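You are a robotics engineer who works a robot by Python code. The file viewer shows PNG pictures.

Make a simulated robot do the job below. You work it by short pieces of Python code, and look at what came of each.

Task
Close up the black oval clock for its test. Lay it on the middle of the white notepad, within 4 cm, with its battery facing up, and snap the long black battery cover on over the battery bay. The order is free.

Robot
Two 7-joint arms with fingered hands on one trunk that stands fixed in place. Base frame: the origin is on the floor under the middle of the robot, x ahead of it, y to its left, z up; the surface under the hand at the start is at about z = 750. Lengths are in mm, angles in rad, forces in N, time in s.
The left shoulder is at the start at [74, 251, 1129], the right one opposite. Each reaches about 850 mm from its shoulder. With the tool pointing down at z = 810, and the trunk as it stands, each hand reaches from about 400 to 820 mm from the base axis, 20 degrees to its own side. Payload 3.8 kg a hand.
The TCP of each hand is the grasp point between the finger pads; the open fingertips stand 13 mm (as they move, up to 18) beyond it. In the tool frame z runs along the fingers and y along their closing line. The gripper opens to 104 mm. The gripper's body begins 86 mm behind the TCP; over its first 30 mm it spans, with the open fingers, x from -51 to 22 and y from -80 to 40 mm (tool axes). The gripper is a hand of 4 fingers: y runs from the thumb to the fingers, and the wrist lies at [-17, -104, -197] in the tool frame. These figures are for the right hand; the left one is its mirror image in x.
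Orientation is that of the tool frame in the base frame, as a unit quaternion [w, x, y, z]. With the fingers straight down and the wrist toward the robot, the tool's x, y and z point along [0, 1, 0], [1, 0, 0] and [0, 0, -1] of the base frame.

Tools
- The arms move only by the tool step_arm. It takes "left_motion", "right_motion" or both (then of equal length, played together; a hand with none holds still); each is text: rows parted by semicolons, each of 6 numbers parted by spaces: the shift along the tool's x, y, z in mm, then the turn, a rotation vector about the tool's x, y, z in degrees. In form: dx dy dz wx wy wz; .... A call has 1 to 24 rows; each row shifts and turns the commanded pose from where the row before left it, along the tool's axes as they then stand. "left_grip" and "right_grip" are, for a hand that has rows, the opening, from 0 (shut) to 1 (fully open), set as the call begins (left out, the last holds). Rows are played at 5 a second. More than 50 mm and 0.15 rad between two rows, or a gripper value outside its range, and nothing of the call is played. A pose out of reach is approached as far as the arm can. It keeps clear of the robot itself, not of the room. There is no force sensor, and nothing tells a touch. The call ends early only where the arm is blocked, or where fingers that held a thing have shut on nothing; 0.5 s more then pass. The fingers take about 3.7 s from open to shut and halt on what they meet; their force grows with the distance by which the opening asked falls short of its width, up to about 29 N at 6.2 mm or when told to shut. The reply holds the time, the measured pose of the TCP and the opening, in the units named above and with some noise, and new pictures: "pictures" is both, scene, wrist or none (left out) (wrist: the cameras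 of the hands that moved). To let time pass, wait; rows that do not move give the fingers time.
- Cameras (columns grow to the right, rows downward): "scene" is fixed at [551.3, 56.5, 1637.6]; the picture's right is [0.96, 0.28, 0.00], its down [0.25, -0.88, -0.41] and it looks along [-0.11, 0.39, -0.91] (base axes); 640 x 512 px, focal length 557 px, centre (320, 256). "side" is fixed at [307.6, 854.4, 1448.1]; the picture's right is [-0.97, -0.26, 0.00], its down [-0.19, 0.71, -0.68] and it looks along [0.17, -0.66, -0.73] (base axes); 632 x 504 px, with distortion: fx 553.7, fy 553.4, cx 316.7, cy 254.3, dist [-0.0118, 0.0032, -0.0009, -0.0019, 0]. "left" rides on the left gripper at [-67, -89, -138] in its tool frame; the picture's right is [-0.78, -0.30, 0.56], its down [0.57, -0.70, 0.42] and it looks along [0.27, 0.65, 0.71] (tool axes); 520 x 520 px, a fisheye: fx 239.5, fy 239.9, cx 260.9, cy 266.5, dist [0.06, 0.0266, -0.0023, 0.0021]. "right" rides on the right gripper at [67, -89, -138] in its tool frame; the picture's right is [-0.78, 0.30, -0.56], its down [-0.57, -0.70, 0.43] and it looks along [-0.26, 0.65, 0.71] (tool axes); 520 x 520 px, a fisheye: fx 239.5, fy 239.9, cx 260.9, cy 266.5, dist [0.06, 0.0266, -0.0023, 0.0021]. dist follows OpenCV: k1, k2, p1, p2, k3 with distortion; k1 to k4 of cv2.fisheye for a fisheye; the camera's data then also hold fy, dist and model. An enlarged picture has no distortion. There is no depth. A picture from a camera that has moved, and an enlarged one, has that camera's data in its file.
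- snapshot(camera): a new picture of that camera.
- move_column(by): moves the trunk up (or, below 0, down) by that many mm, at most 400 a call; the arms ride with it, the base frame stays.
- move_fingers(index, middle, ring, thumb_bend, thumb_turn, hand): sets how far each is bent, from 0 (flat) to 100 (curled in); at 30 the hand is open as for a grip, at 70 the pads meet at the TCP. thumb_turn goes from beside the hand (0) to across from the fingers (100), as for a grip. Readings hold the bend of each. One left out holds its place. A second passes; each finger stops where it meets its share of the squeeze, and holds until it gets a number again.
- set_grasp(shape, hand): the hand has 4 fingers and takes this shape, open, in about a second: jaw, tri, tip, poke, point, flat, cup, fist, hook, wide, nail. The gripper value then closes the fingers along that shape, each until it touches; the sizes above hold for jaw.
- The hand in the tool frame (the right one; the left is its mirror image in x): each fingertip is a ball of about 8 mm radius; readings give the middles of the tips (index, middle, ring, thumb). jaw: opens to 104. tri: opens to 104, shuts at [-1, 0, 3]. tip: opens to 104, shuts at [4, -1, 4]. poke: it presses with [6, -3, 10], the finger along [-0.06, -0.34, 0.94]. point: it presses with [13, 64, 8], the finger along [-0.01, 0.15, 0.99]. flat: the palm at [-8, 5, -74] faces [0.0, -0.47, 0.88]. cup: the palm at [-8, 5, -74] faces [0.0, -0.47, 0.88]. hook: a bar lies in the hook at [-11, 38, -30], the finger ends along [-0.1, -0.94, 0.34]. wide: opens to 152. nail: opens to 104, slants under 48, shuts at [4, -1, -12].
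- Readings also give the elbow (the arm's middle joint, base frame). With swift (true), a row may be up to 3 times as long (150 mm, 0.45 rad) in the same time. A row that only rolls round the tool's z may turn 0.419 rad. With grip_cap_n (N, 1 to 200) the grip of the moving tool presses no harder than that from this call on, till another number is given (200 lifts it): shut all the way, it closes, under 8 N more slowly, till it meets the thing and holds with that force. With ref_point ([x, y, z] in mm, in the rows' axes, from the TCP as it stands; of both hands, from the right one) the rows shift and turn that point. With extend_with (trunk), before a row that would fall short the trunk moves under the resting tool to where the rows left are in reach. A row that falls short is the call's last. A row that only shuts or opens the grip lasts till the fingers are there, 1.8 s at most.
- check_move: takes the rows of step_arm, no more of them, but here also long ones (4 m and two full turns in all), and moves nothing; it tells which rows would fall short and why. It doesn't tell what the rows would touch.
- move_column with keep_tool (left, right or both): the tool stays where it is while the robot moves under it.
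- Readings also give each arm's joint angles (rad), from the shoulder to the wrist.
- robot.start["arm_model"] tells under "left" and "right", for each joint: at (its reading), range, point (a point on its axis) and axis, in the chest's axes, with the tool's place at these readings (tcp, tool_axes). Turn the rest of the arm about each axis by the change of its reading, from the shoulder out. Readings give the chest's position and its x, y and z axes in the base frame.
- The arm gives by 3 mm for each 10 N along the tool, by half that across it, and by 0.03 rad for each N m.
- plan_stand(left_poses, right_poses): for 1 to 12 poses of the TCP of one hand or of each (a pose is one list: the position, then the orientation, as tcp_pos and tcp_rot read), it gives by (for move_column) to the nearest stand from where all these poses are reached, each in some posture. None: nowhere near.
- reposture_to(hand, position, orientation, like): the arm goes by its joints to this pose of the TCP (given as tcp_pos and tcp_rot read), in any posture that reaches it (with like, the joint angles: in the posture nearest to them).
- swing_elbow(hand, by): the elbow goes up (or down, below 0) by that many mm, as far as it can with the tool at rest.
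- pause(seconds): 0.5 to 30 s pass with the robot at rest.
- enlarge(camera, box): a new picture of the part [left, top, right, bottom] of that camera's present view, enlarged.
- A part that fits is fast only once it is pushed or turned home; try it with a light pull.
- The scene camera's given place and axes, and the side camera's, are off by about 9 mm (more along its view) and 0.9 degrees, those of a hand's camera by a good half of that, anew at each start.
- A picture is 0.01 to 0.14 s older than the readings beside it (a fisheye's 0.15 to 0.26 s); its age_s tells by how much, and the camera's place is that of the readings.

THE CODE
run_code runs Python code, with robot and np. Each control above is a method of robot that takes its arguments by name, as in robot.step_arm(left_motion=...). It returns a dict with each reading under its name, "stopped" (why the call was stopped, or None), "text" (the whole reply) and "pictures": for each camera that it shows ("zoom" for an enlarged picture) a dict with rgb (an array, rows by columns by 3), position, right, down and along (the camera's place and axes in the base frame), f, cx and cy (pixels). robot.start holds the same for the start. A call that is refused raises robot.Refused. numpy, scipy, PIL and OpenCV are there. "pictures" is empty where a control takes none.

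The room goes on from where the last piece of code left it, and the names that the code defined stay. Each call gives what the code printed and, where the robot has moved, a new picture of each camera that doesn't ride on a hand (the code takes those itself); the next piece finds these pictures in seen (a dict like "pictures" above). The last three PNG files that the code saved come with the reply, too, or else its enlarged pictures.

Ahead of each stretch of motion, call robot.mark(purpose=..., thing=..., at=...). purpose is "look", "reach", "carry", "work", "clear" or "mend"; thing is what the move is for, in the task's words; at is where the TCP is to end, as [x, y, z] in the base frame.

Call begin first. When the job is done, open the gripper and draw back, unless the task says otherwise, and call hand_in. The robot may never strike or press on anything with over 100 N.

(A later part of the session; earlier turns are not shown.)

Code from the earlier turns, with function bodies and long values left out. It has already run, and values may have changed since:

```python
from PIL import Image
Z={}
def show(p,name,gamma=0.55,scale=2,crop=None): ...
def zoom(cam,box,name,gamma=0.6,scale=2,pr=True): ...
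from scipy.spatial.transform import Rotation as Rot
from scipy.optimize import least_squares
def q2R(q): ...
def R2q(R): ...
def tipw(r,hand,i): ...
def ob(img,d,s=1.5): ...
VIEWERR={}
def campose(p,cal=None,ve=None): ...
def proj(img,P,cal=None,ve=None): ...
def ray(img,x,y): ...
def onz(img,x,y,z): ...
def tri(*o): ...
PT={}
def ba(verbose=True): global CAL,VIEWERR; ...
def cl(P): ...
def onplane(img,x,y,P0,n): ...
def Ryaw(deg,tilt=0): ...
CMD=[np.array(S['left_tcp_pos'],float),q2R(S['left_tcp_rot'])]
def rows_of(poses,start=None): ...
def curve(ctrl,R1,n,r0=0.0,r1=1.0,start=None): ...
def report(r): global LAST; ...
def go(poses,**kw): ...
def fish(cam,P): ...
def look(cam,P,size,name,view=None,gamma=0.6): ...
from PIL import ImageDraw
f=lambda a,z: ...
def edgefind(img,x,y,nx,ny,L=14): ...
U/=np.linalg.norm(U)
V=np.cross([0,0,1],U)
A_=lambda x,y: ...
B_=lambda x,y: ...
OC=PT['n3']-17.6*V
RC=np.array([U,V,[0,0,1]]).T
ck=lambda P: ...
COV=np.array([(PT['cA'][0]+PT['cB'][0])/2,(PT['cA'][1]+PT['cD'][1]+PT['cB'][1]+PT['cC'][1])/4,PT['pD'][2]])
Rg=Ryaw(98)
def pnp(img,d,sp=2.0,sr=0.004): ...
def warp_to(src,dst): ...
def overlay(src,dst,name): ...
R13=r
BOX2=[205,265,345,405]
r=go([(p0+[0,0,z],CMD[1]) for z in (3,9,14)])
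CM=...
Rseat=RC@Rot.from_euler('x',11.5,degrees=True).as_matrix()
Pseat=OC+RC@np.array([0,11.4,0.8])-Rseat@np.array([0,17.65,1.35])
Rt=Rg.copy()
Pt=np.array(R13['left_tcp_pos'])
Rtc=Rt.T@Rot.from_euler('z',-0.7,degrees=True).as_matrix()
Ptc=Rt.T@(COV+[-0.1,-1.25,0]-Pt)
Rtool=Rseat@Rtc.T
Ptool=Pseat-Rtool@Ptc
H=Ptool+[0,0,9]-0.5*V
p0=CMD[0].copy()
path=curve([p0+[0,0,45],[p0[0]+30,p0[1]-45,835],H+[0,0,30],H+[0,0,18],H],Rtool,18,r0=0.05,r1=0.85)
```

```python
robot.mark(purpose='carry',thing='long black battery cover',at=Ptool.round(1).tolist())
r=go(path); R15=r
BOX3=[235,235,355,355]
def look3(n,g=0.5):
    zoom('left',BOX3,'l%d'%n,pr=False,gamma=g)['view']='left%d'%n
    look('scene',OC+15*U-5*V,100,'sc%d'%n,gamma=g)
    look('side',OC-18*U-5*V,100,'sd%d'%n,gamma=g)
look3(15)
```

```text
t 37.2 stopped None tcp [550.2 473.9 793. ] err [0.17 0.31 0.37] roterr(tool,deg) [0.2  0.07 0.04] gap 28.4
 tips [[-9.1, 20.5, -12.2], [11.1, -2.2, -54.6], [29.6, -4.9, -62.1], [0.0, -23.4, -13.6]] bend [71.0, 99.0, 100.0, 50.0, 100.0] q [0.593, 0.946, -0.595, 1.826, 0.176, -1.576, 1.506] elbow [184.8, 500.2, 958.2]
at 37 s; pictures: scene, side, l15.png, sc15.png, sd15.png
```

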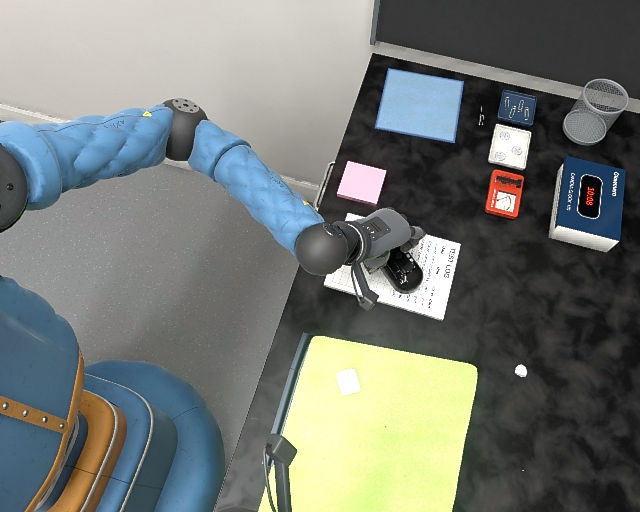

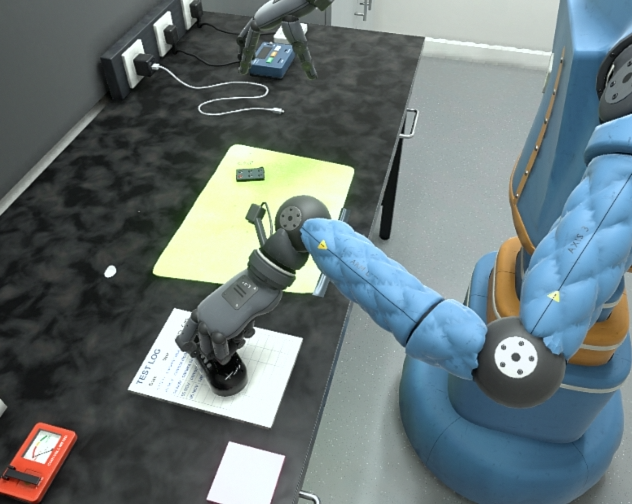

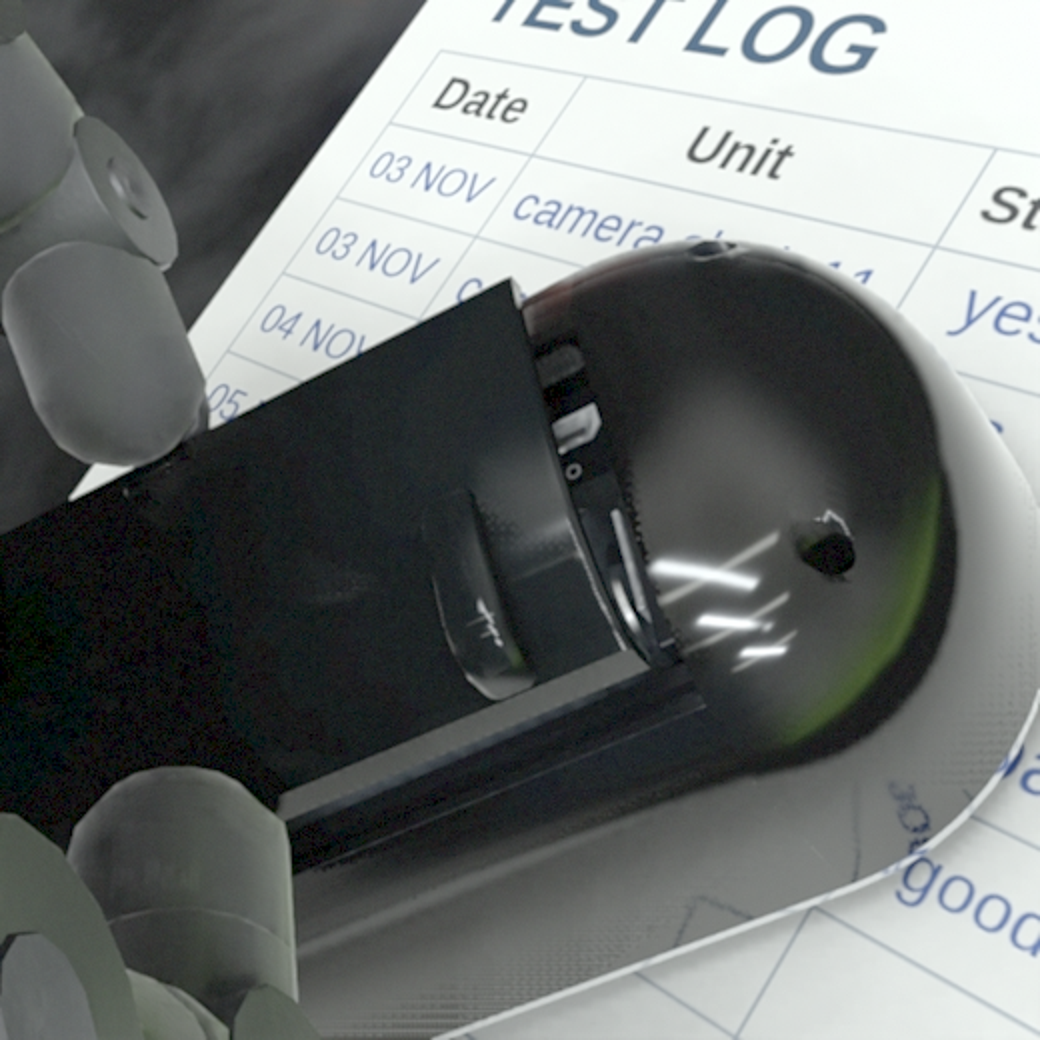

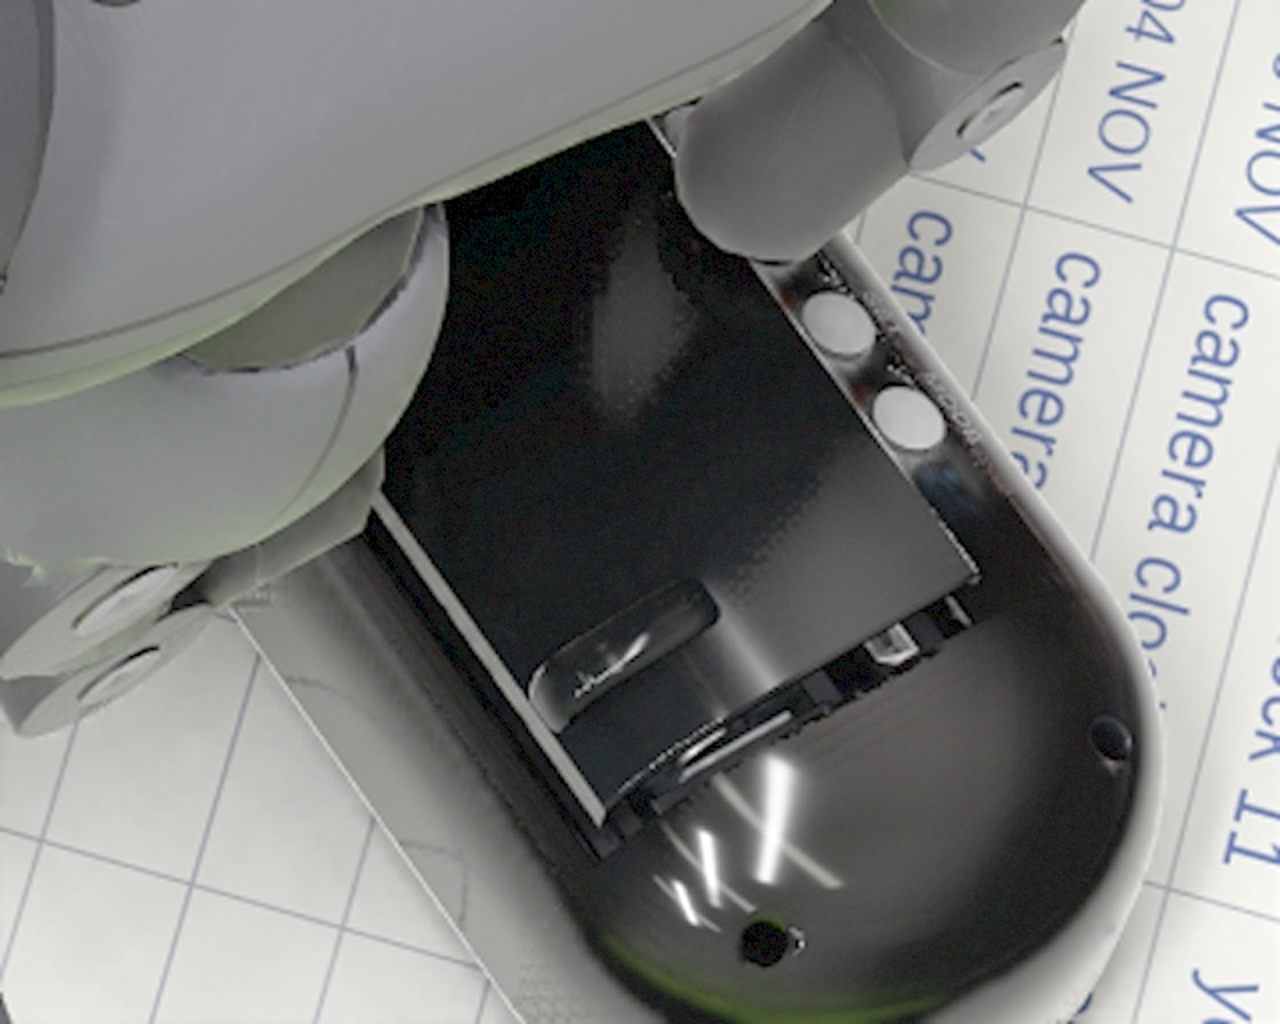

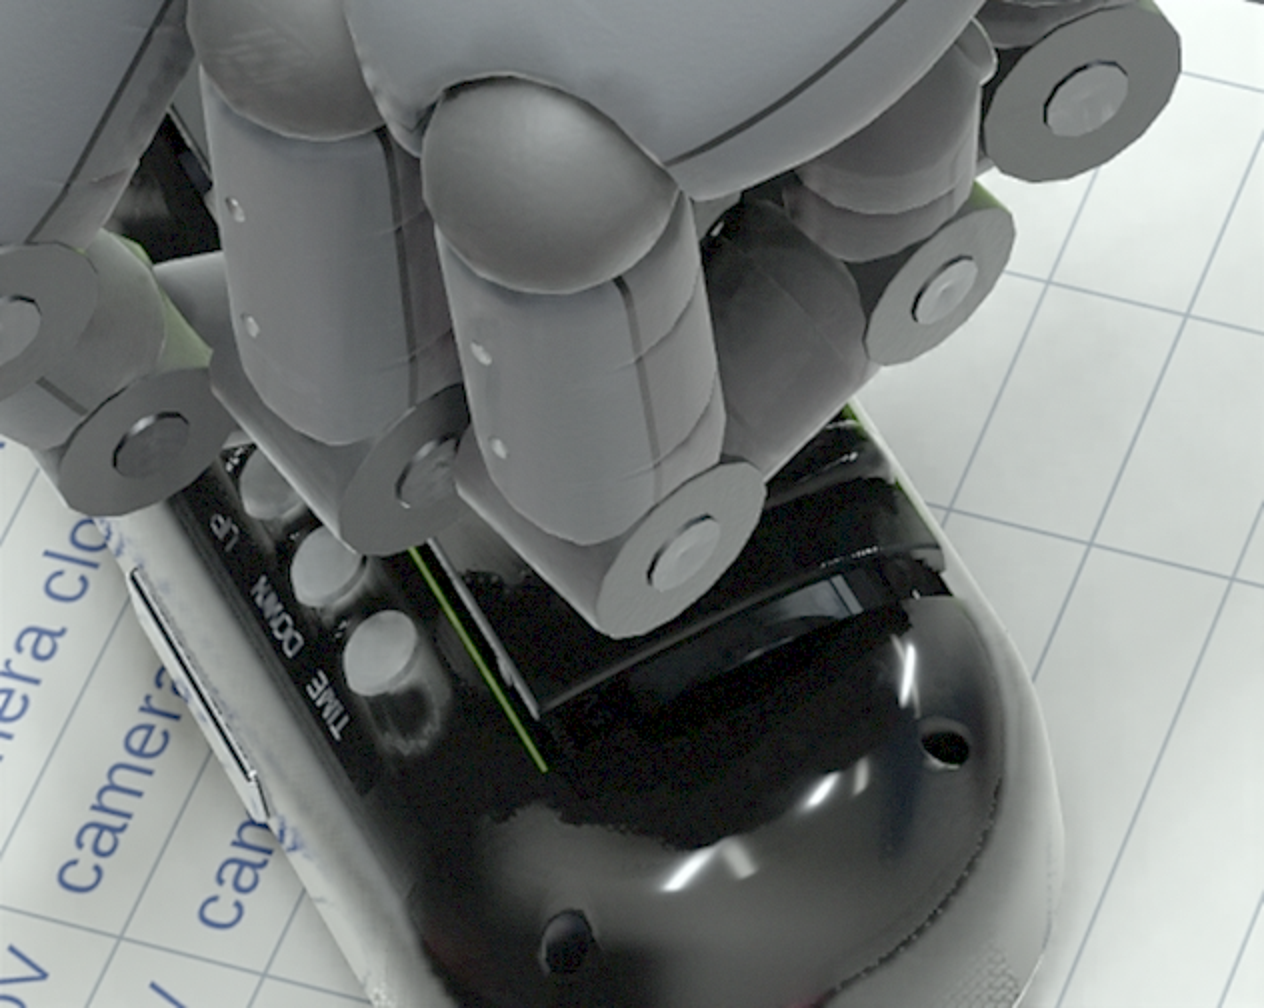

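```python
zp=PT['gB'][2]
cols=[np.linalg.norm(onz('sc_pad',x,y,zp)-PT['gB'])/np.linalg.norm(PT['gC']-PT['gB']) for x,y in [(1073,461),(1017,695),(992,796)]]
cols2=[np.linalg.norm(onz('l8d',x,y,zp)-PT['gA'])/np.linalg.norm(PT['gD']-PT['gA']) for x,y in [(171,207),(381,411),(505,531)]]
print(cols,cols2); cols=[0]+list((np.array(cols)+cols2)/2)+[1]
for i in range(15):
    for j in range(5):
        a,b=i/14,cols[j]; PT['g%d_%d'%(i,j)]=(1-a)*((1-b)*PT['gB']+b*PT['gC'])+a*((1-b)*PT['gA']+b*PT['gD'])
for k in ['g0_0','g0_1','g0_2','g1_2','g6_3','g7_3']: print(k,proj('l15',PT[k]))
def draw(img,name,pose=None,gamma=0.45,scale=2,crop=None,bay=True,grid=False):
    show(Z[img],name,gamma,scale,crop); im=Image.open(name+'.png');D=ImageDraw.Draw(im)
    o=np.array(crop[:2]) if crop else np.zeros(2)
    def dot(P,c):
        x,y=((proj(img,P)+.5)/2-o)*scale-.5; D.ellipse([x-5,y-5,x+5,y+5],outline=c)
    if bay:
        for s in (-1,1):
            for vv,zz in [(11.6,0.8),(-23.3,-5.3),(-22.9,-7.2)]: dot(OC+RC@np.array([36.85*s,vv,zz]),'yellow')
    if grid:
        for i in range(15):
            for j in range(5): dot(PT['g%d_%d'%(i,j)],'red')
    if pose:
        for k in CM: dot(pose[0]+pose[1]@np.array(CM[k]),'red')
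    im.save(name+'.png')
zoom('left',[170,215,440,485],'l15w',pr=False)['view']='left15'
draw('l15w','l15w',grid=True,gamma=0.8)
show(Z['sd15'],'b',0.35,4,[190,230,500,410])
show(Z['sc15'],'c',0.4,4,[250,230,520,450])
```

```text
[np.float64(0.2019852863042395), np.float64(0.6344434869863949), np.float64(0.8153790378496665)] [np.float64(0.20792609881016635), np.float64(0.6374056580963333), np.float64(0.8196330898270779)]
g0_0 [437.16  34.51]
g0_1 [583.9   59.26]
g0_2 [996.29 128.81]
g1_2 [934.39 228.08]
g6_3 [809.88 889.24]
g7_3 [ 730.86 1024.03]
at 37 s; pictures: l15w.png, b.png, c.png
```

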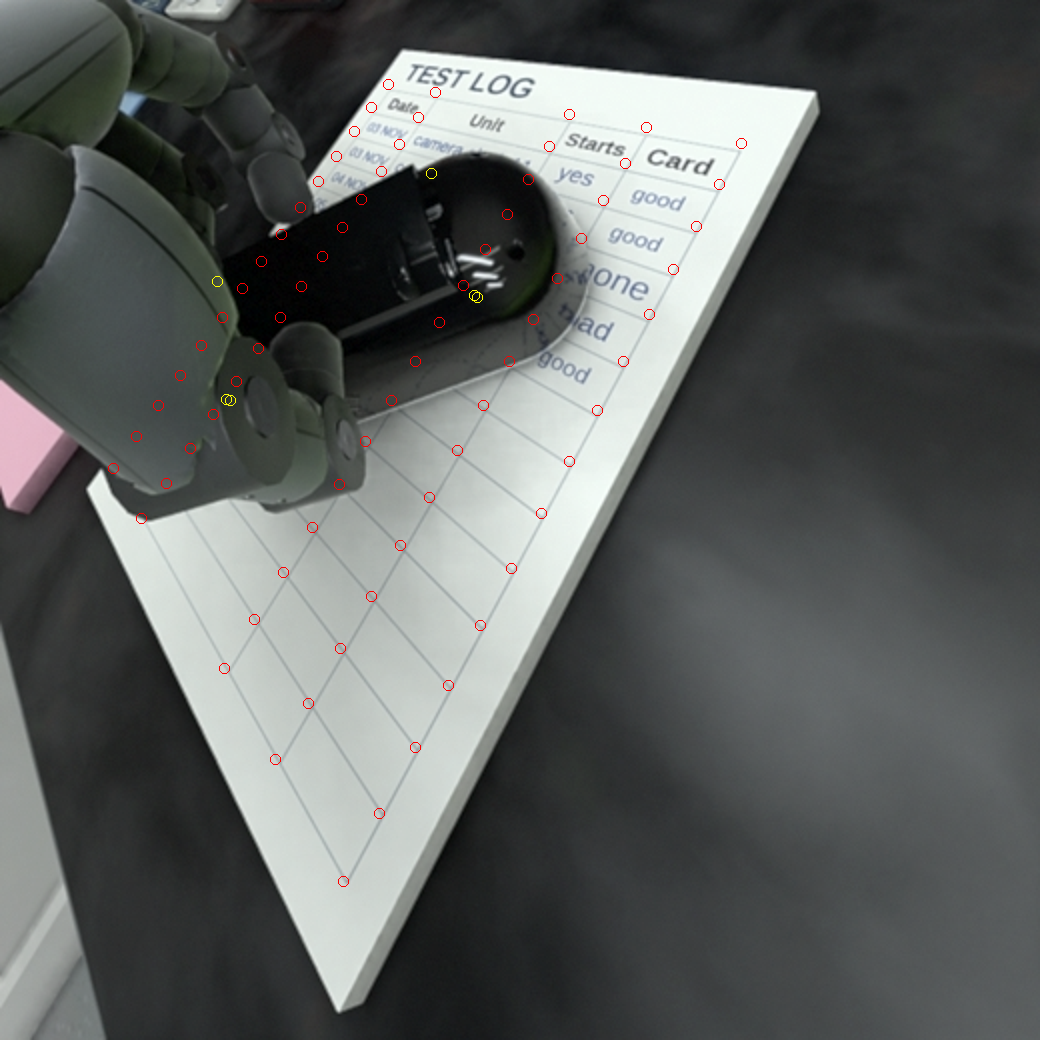

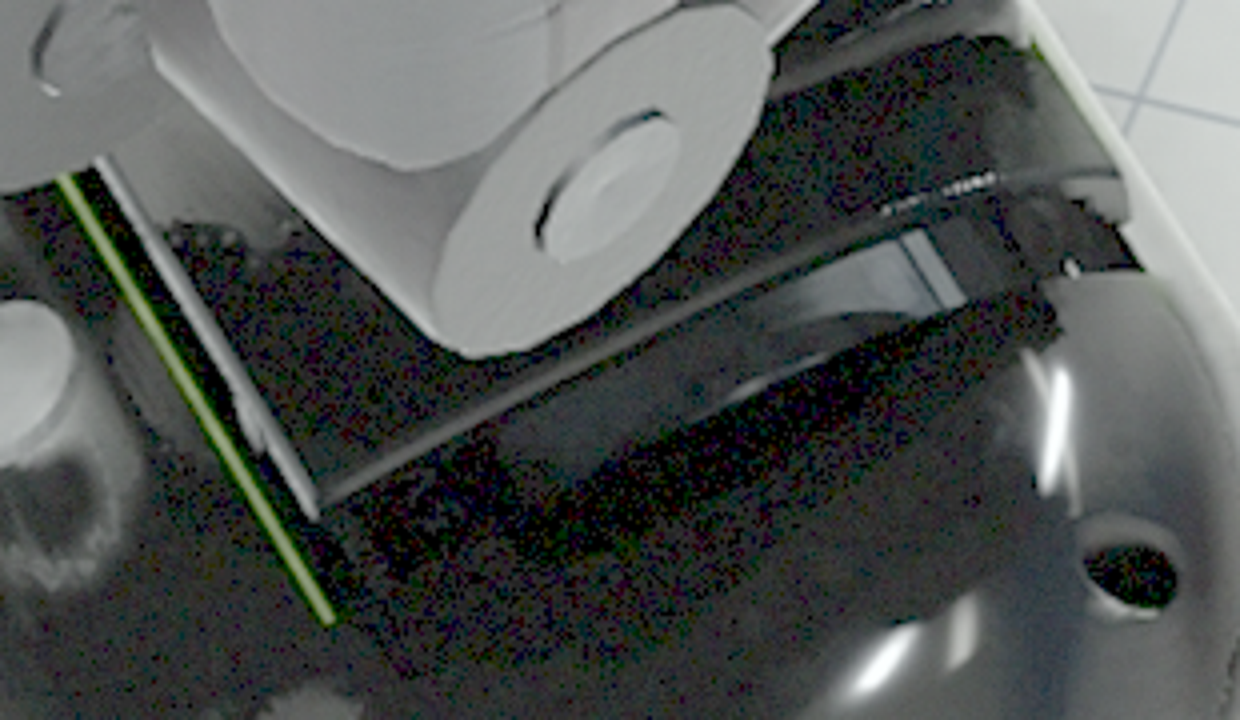

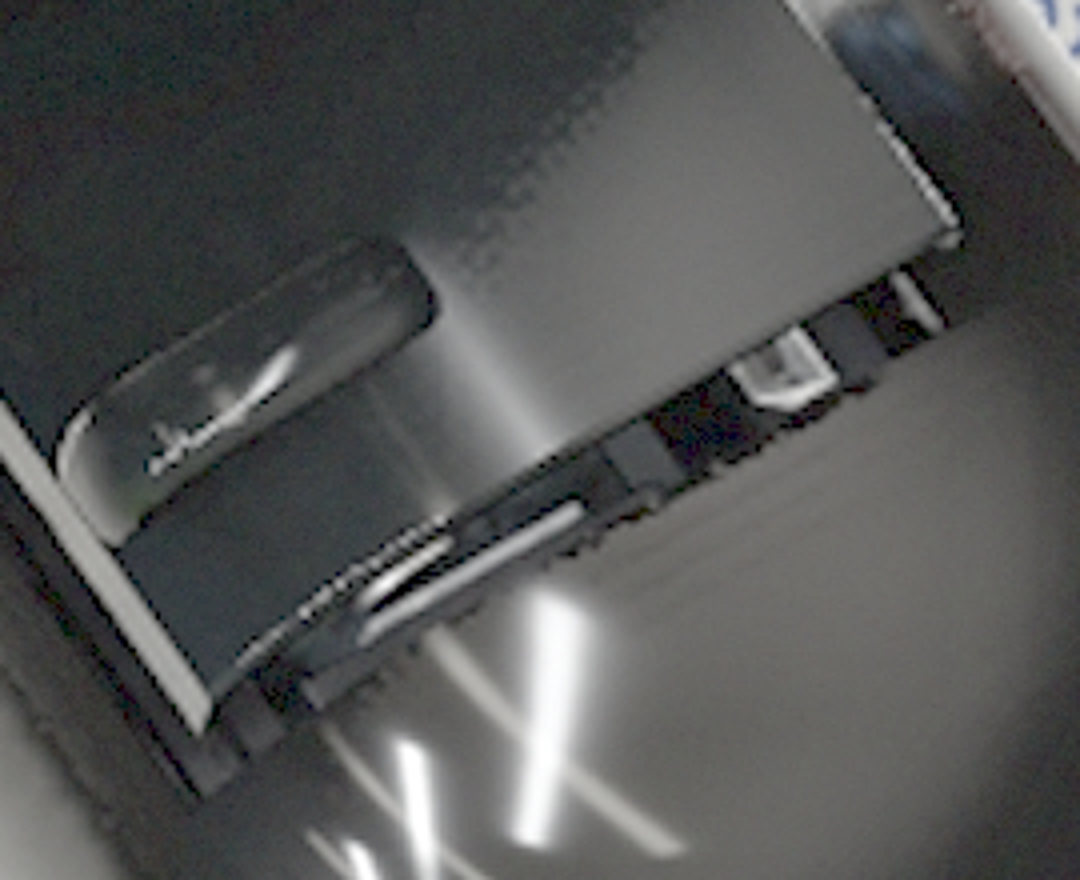

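```python
def pnp2(view,obs):
    def res(e):
        ve={view:e}
        return np.r_[np.concatenate([(proj(i,PT[k],None,ve)-[x,y])/s for i,k,x,y,s in obs]),e[:3]/2,e[3:]/.005]
    s=least_squares(res,np.zeros(6),x_scale=[1,1,1,.005,.005,.005]); VIEWERR[view]=s.x
    print('view',s.x[:3],np.degrees(s.x[3:]),'resid',s.fun[:-6].round(1))
pnp2('left15',[('l15w','B',402,49,1.5),('l15w','C',818,91,1.5),('l15w','D',339,1013,2),('l15w','A',86,490,1.5),('l15','g0_0',441,50,2.5),('l15','g0_2',997,149,3),('l15','g1_2',938,248,3),('l15','g6_3',812,907,3)])
PT['ledge5']=OC+RC@[36.85,-22.9,-7.2];print(proj('l15',PT['ledge5']),proj('sc15',PT['ledge5']),proj('sc15',PT['n5']),proj('sd15',PT['n1']))
def fitcover(pts,lines=()):
    def pose(x): return Pseat+RC@x[:3], RC@Rot.from_rotvec(x[3:]).as_matrix()@RC.T@Rseat
    def res(x):
        P,R=pose(x); W=lambda k:P+R@np.array(CM[k]); r=[]
        for i,k,a,b,s in pts: r+=list((proj(i,W(k))-[a,b])/s)
        for i,k1,k2,a,b,s in lines:
            p,q=proj(i,W(k1)),proj(i,W(k2));d=(q-p)/np.linalg.norm(q-p); r.append((d[0]*(b-p[1])-d[1]*(a-p[0]))/s)
        return np.array(r)
    s=least_squares(res,np.zeros(6),x_scale=[1,1,1,.02,.02,.02]); sd=np.sqrt(np.diag(np.linalg.inv(s.jac.T@s.jac)))
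    print('cover off seat (u,v,z)',s.x[:3],'deg',np.degrees(s.x[3:]),'sd',sd[:3],np.degrees(sd[3:]),'\nres',s.fun.round(1))
    P,R=pose(s.x)
    print({k:ck(P+R@np.array(CM[k])).round(1).tolist() for k in ('cA','cB','cC','cD')})
    return P,R
pts=[('sc15','cB',978,570,3),('sc15','cC',600,828,2),('sc15','cCt',607,809,2),('sd15','cA',538,709,2),('sd15','cD',944,571,3),('sd15','cDt',941,547,2)]
lns=[('sc15','cA','cB',650,121,2),('sc15','cC','cD',371,505,2),('sd15','cA','cB',433,539,2)]
fitcover(pts,lns)
pose15=fitcover(pts+[('l15','cB',511,277,4),('l15','cC',650,668,4),('l15','cCt',632,648,4)],lns+[('l15','cA','cB',0,532,4),('l15','cC','cD',285,820,4)])
draw('l15','a',pose15);draw('sc15','b',pose15);draw('sd15','c',pose15)
```

```text
view [-0.76 -1.91 -1.25] [-0.    0.01  0.02] resid [-0.   0.1 -1.   0.1 -0.5  0.6  0.4 -0.7  0.1 -0.1  0.4 -0.2 -0.4 -0.2  0.7  0.1]
[717.14 715.14] [598.42 872.61] [908.06 419.02] [381.42 647.81]
cover off seat (u,v,z) [-0.98 -0.05  8.26] deg [ 1.34  0.74 -0.05] sd [0.29 0.18 0.33] [0.46 1.03 0.24] 
res [ 0.2  1.5  0.3 -1.7 -0.5  1.4  0.6  0.4  0.1 -1.4 -0.6  1.1 -0.2 -1.7 -1.2]
{'cA': [-37.5, 11.3, 9.9], 'cB': [35.8, 11.2, 9.0], 'cC': [35.6, -23.0, 0.2], 'cD': [-37.7, -22.9, 1.1]}
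cover off seat (u,v,z) [-0.58 -0.3   9.07] deg [ 1.34 -1.03 -0.45] sd [0.15 0.1  0.16] [0.42 0.48 0.15] 
res [ 0.5  0.4  0.5 -2.9 -0.6 -0.3 -0.2 -0.2 -0.6 -1.8 -1.4  0.9  0.6 -0.5  0.9  0.5  1.2  1.3 -0.1 -2.  -2.2 -3.6  2. ]
{'cA': [-37.2, 11.3, 9.6], 'cB': [36.1, 10.7, 10.9], 'cC': [36.0, -23.5, 2.1], 'cD': [-37.3, -22.9, 0.8]}
at 37 s; pictures: a.png, b.png, c.png
```

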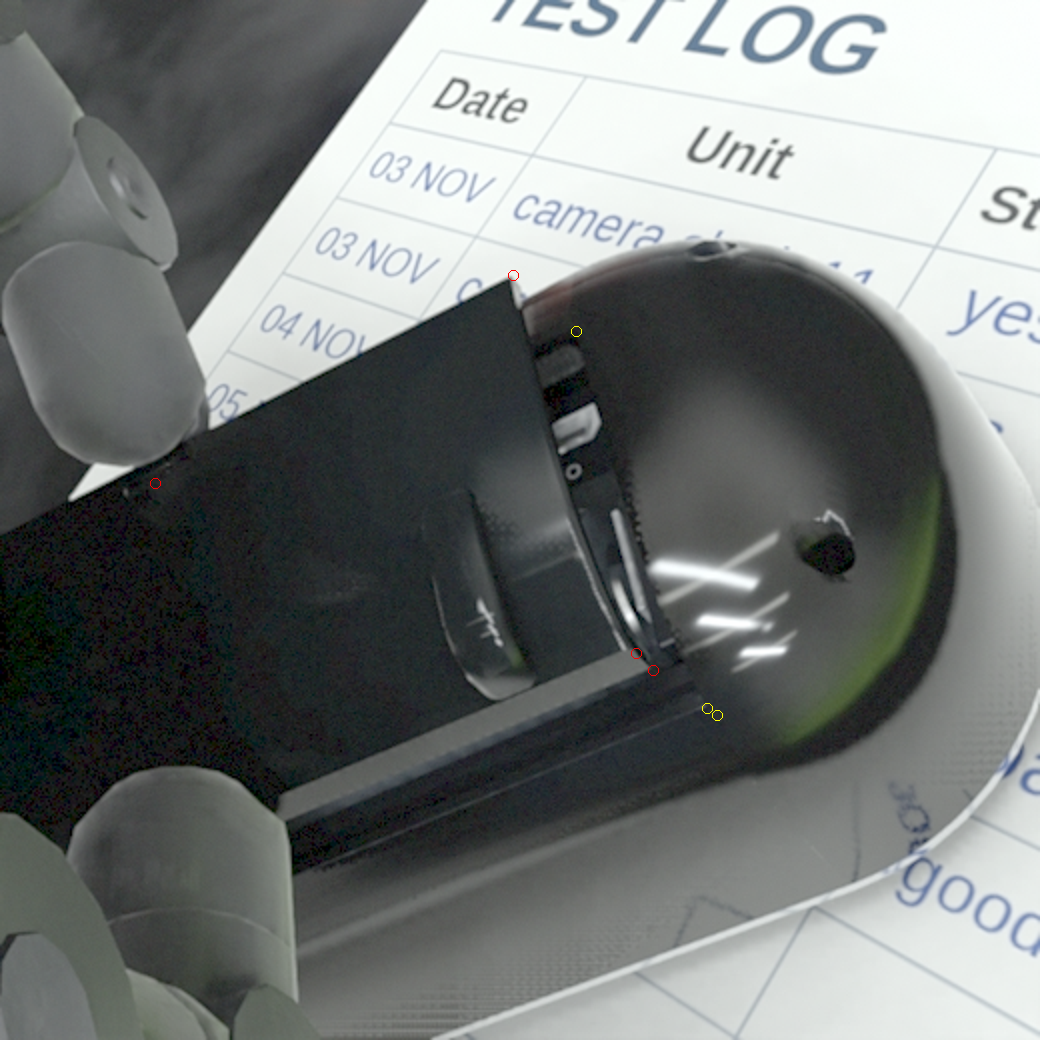

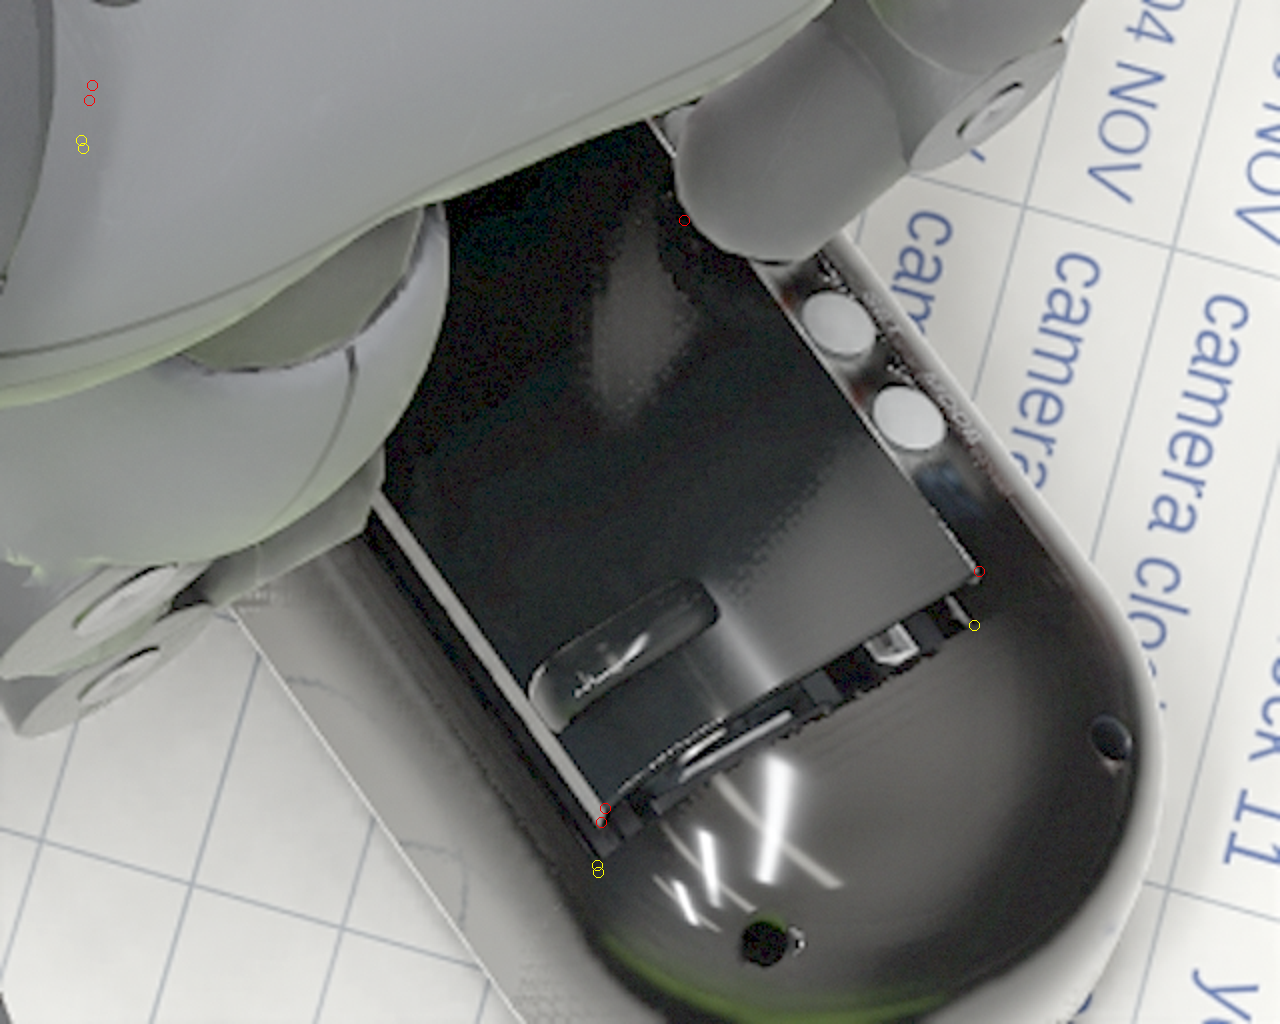

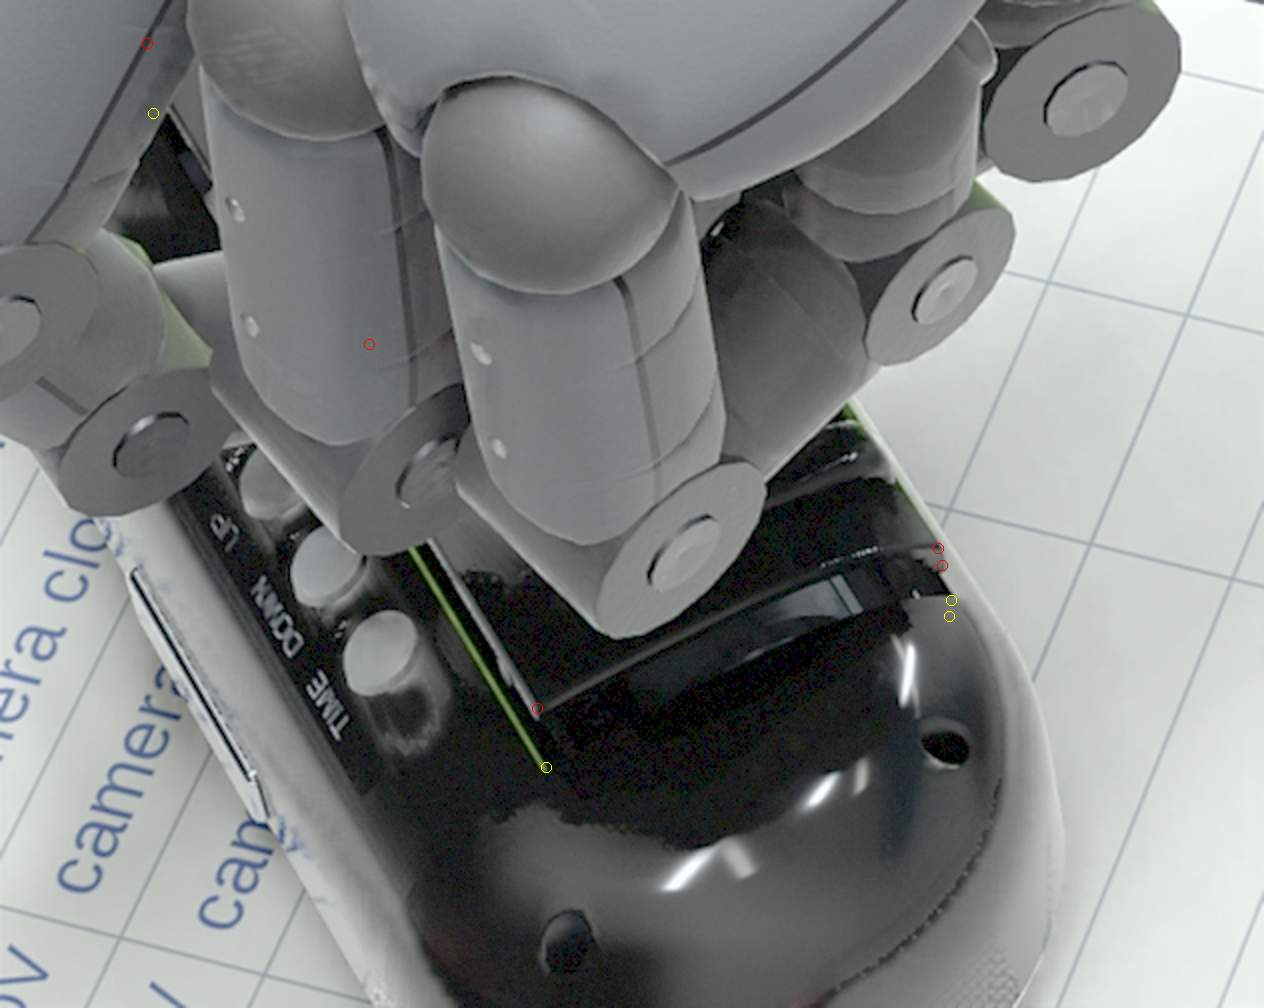

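```python
r=go(curve([CMD[0]+0.6*U+[0,0,-5.6]],CMD[1],4)); R16=r
look3(16)
```

```text
t 38.4 stopped None tcp [549.8 473.4 787. ] err [-0.68  0.22 -0.03] roterr(tool,deg) [0.2  0.06 0.18] gap 28.4
 tips [[-8.7, 20.6, -11.7], [11.1, -2.2, -54.6], [29.6, -4.9, -62.1], [-1.9, -24.3, -13.4]] bend [71.0, 99.0, 100.0, 50.0, 100.0] q [0.585, 0.942, -0.597, 1.819, 0.169, -1.567, 1.511] elbow [182.1, 505.4, 956.3]
at 38 s; pictures: scene, side, l16.png, sc16.png, sd16.png
```

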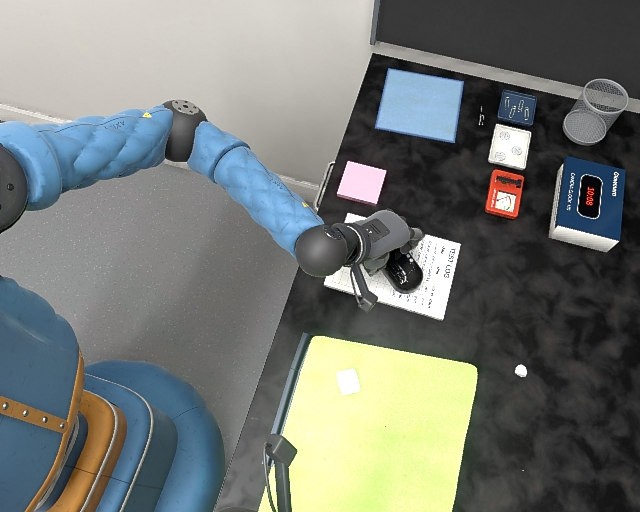

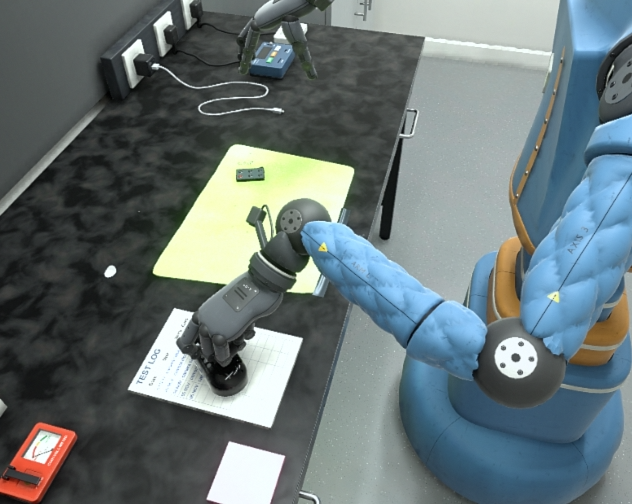

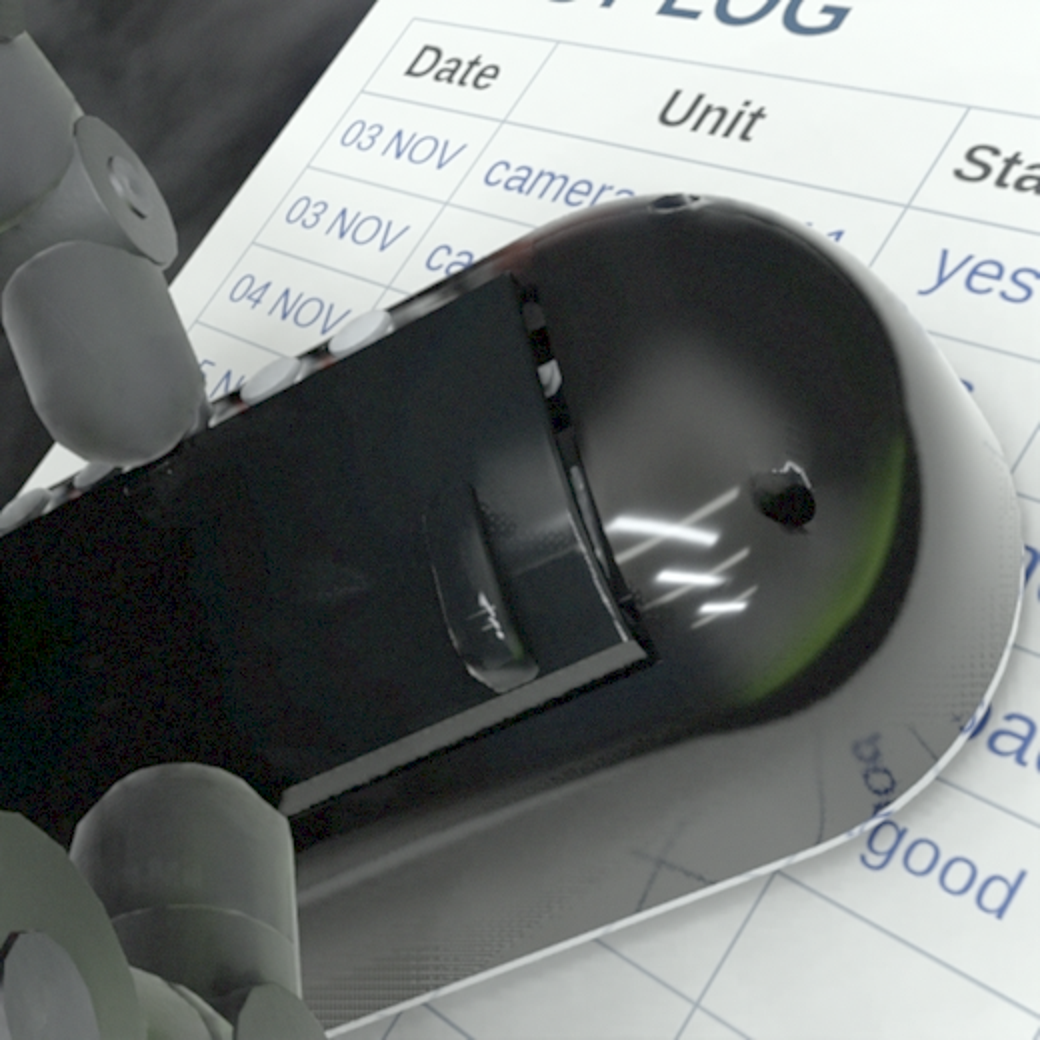

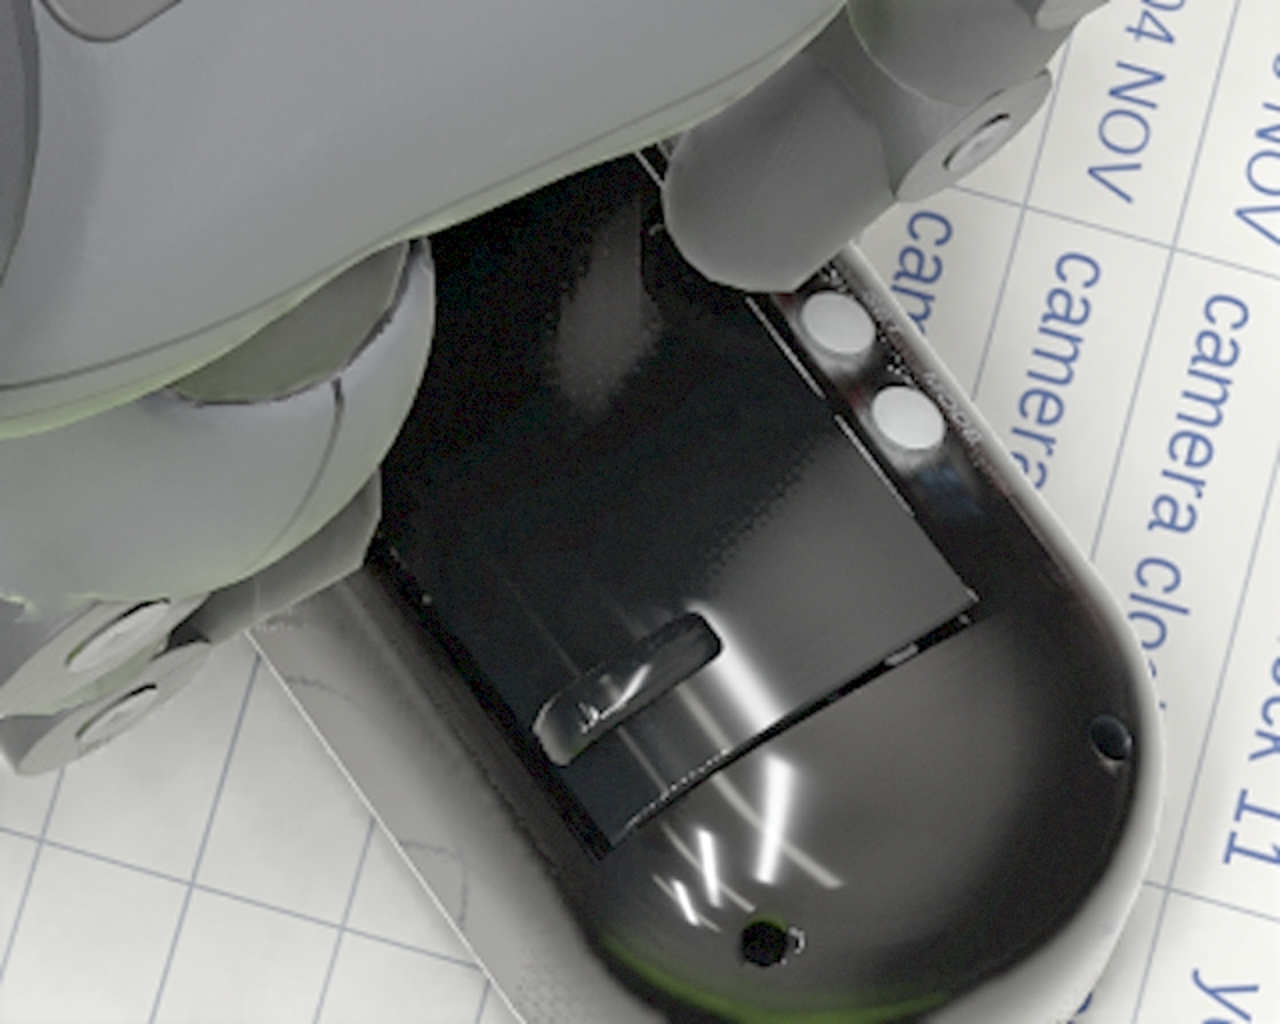

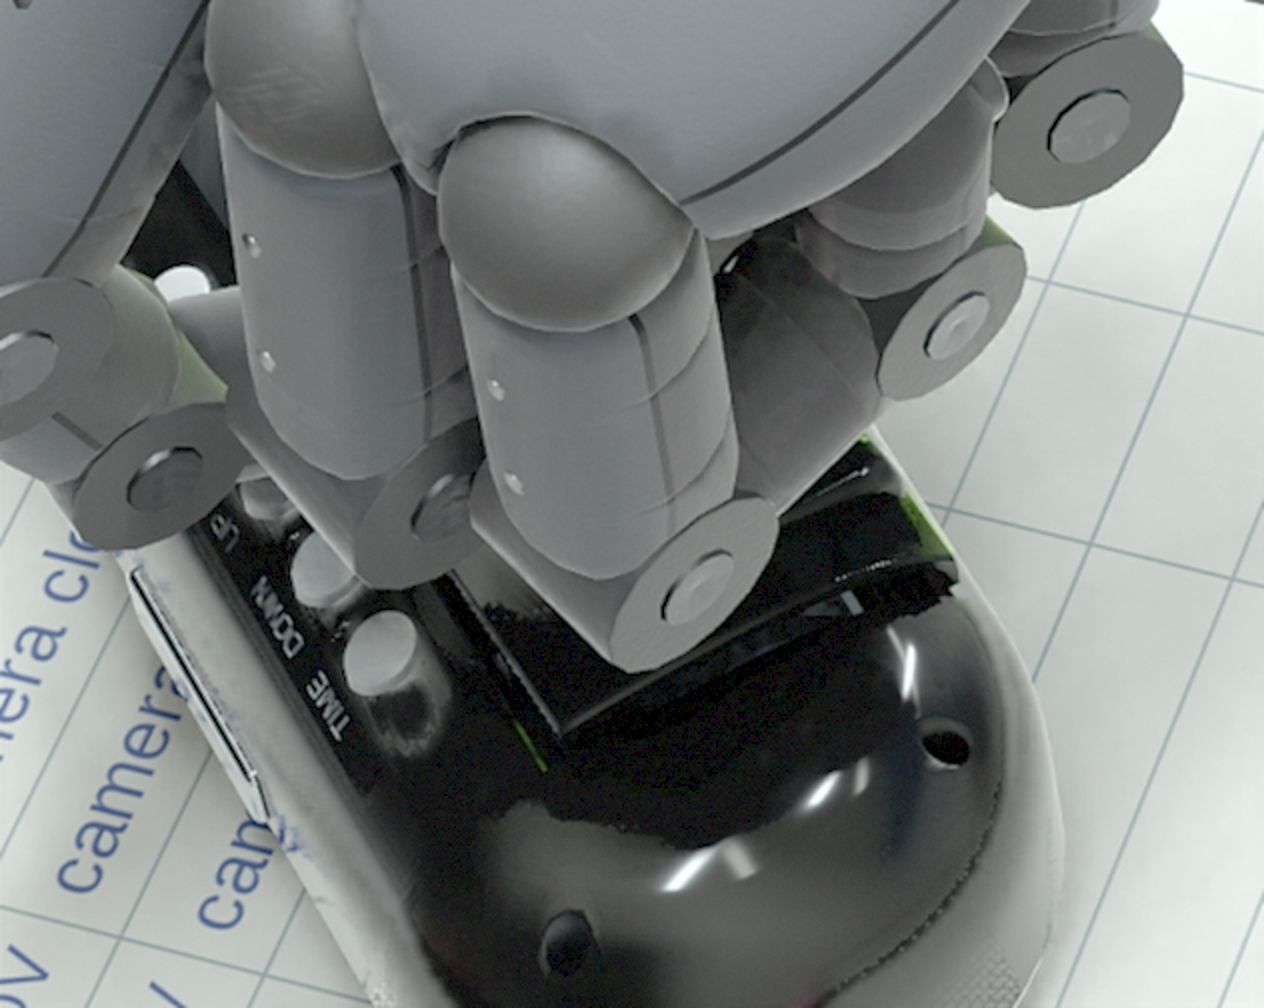

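```python
pnp2('left16',[('l16','g0_0',412,18,2.5),('l16','g0_2',970,107,3),('l16','g1_2',908,205,3),('l16','g6_3',775,871,3),('l16','g7_3',698,1004,3),('l16','g3_0',254,243,3)])
pts=[('sc16','cB',976,597,3),('sc16','cCt',614,843,2),('sd16','cA',561,730,2),('sd16','cD',958,581,3),('sd16','cDt',955,559,2)]
lns=[('sc16','cA','cB',637,151,2),('sd16','cA','cB',454,570,2)]
fitcover(pts,lns)
pose16=fitcover(pts+[('l16','cB',511,272,4),('l16','cC',647,656,4),('l16','cCt',631,638,4)],lns+[('l16','cA','cB',0,535,4),('l16','cC','cD',290,816,4)])
overlay('l15','l16','a')
show(Z['sd16'],'b',0.35,4,[190,230,500,410])
show(Z['sc16'],'c',0.4,4,[250,230,520,450])
```

```text
view [ 0.22 -0.33 -0.91] [ 0.04 -0.04  0.02] resid [ 0.5 -0.1 -0.1 -0.1 -0.3  0.4  0.7 -0.5 -0.4  0.4 -0.7 -0.2]
cover off seat (u,v,z) [-0.62 -0.19  3.25] deg [1.11 2.26 1.81] sd [0.31 0.2  0.39] [0.47 1.11 0.27] 
res [ 0.3  0.3 -0.2  0.   0.4  0.1  0.4 -0.9 -0.4  0.6  0.4 -0.1]
{'cA': [-37.6, 9.9, 5.8], 'cB': [35.6, 12.3, 3.0], 'cC': [36.4, -21.9, -5.7], 'cD': [-36.8, -24.3, -2.9]}
cover off seat (u,v,z) [-0.76 -0.24  3.39] deg [0.81 2.3  1.69] sd [0.16 0.12 0.18] [0.42 0.49 0.18] 
res [-0.3  0.2 -1.4 -0.9  0.2  0.4  0.6 -0.9 -0.1  0.6 -0.4  0.1  1.9 -0.7  2.2 -0.7  0.5 -0.1  0.4 -1.3]
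{'cA': [-37.7, 10.0, 5.9], 'cB': [35.5, 12.2, 3.0], 'cC': [36.2, -22.1, -5.5], 'cD': [-37.0, -24.3, -2.6]}
at 38 s; pictures: a.png, b.png, c.png
```

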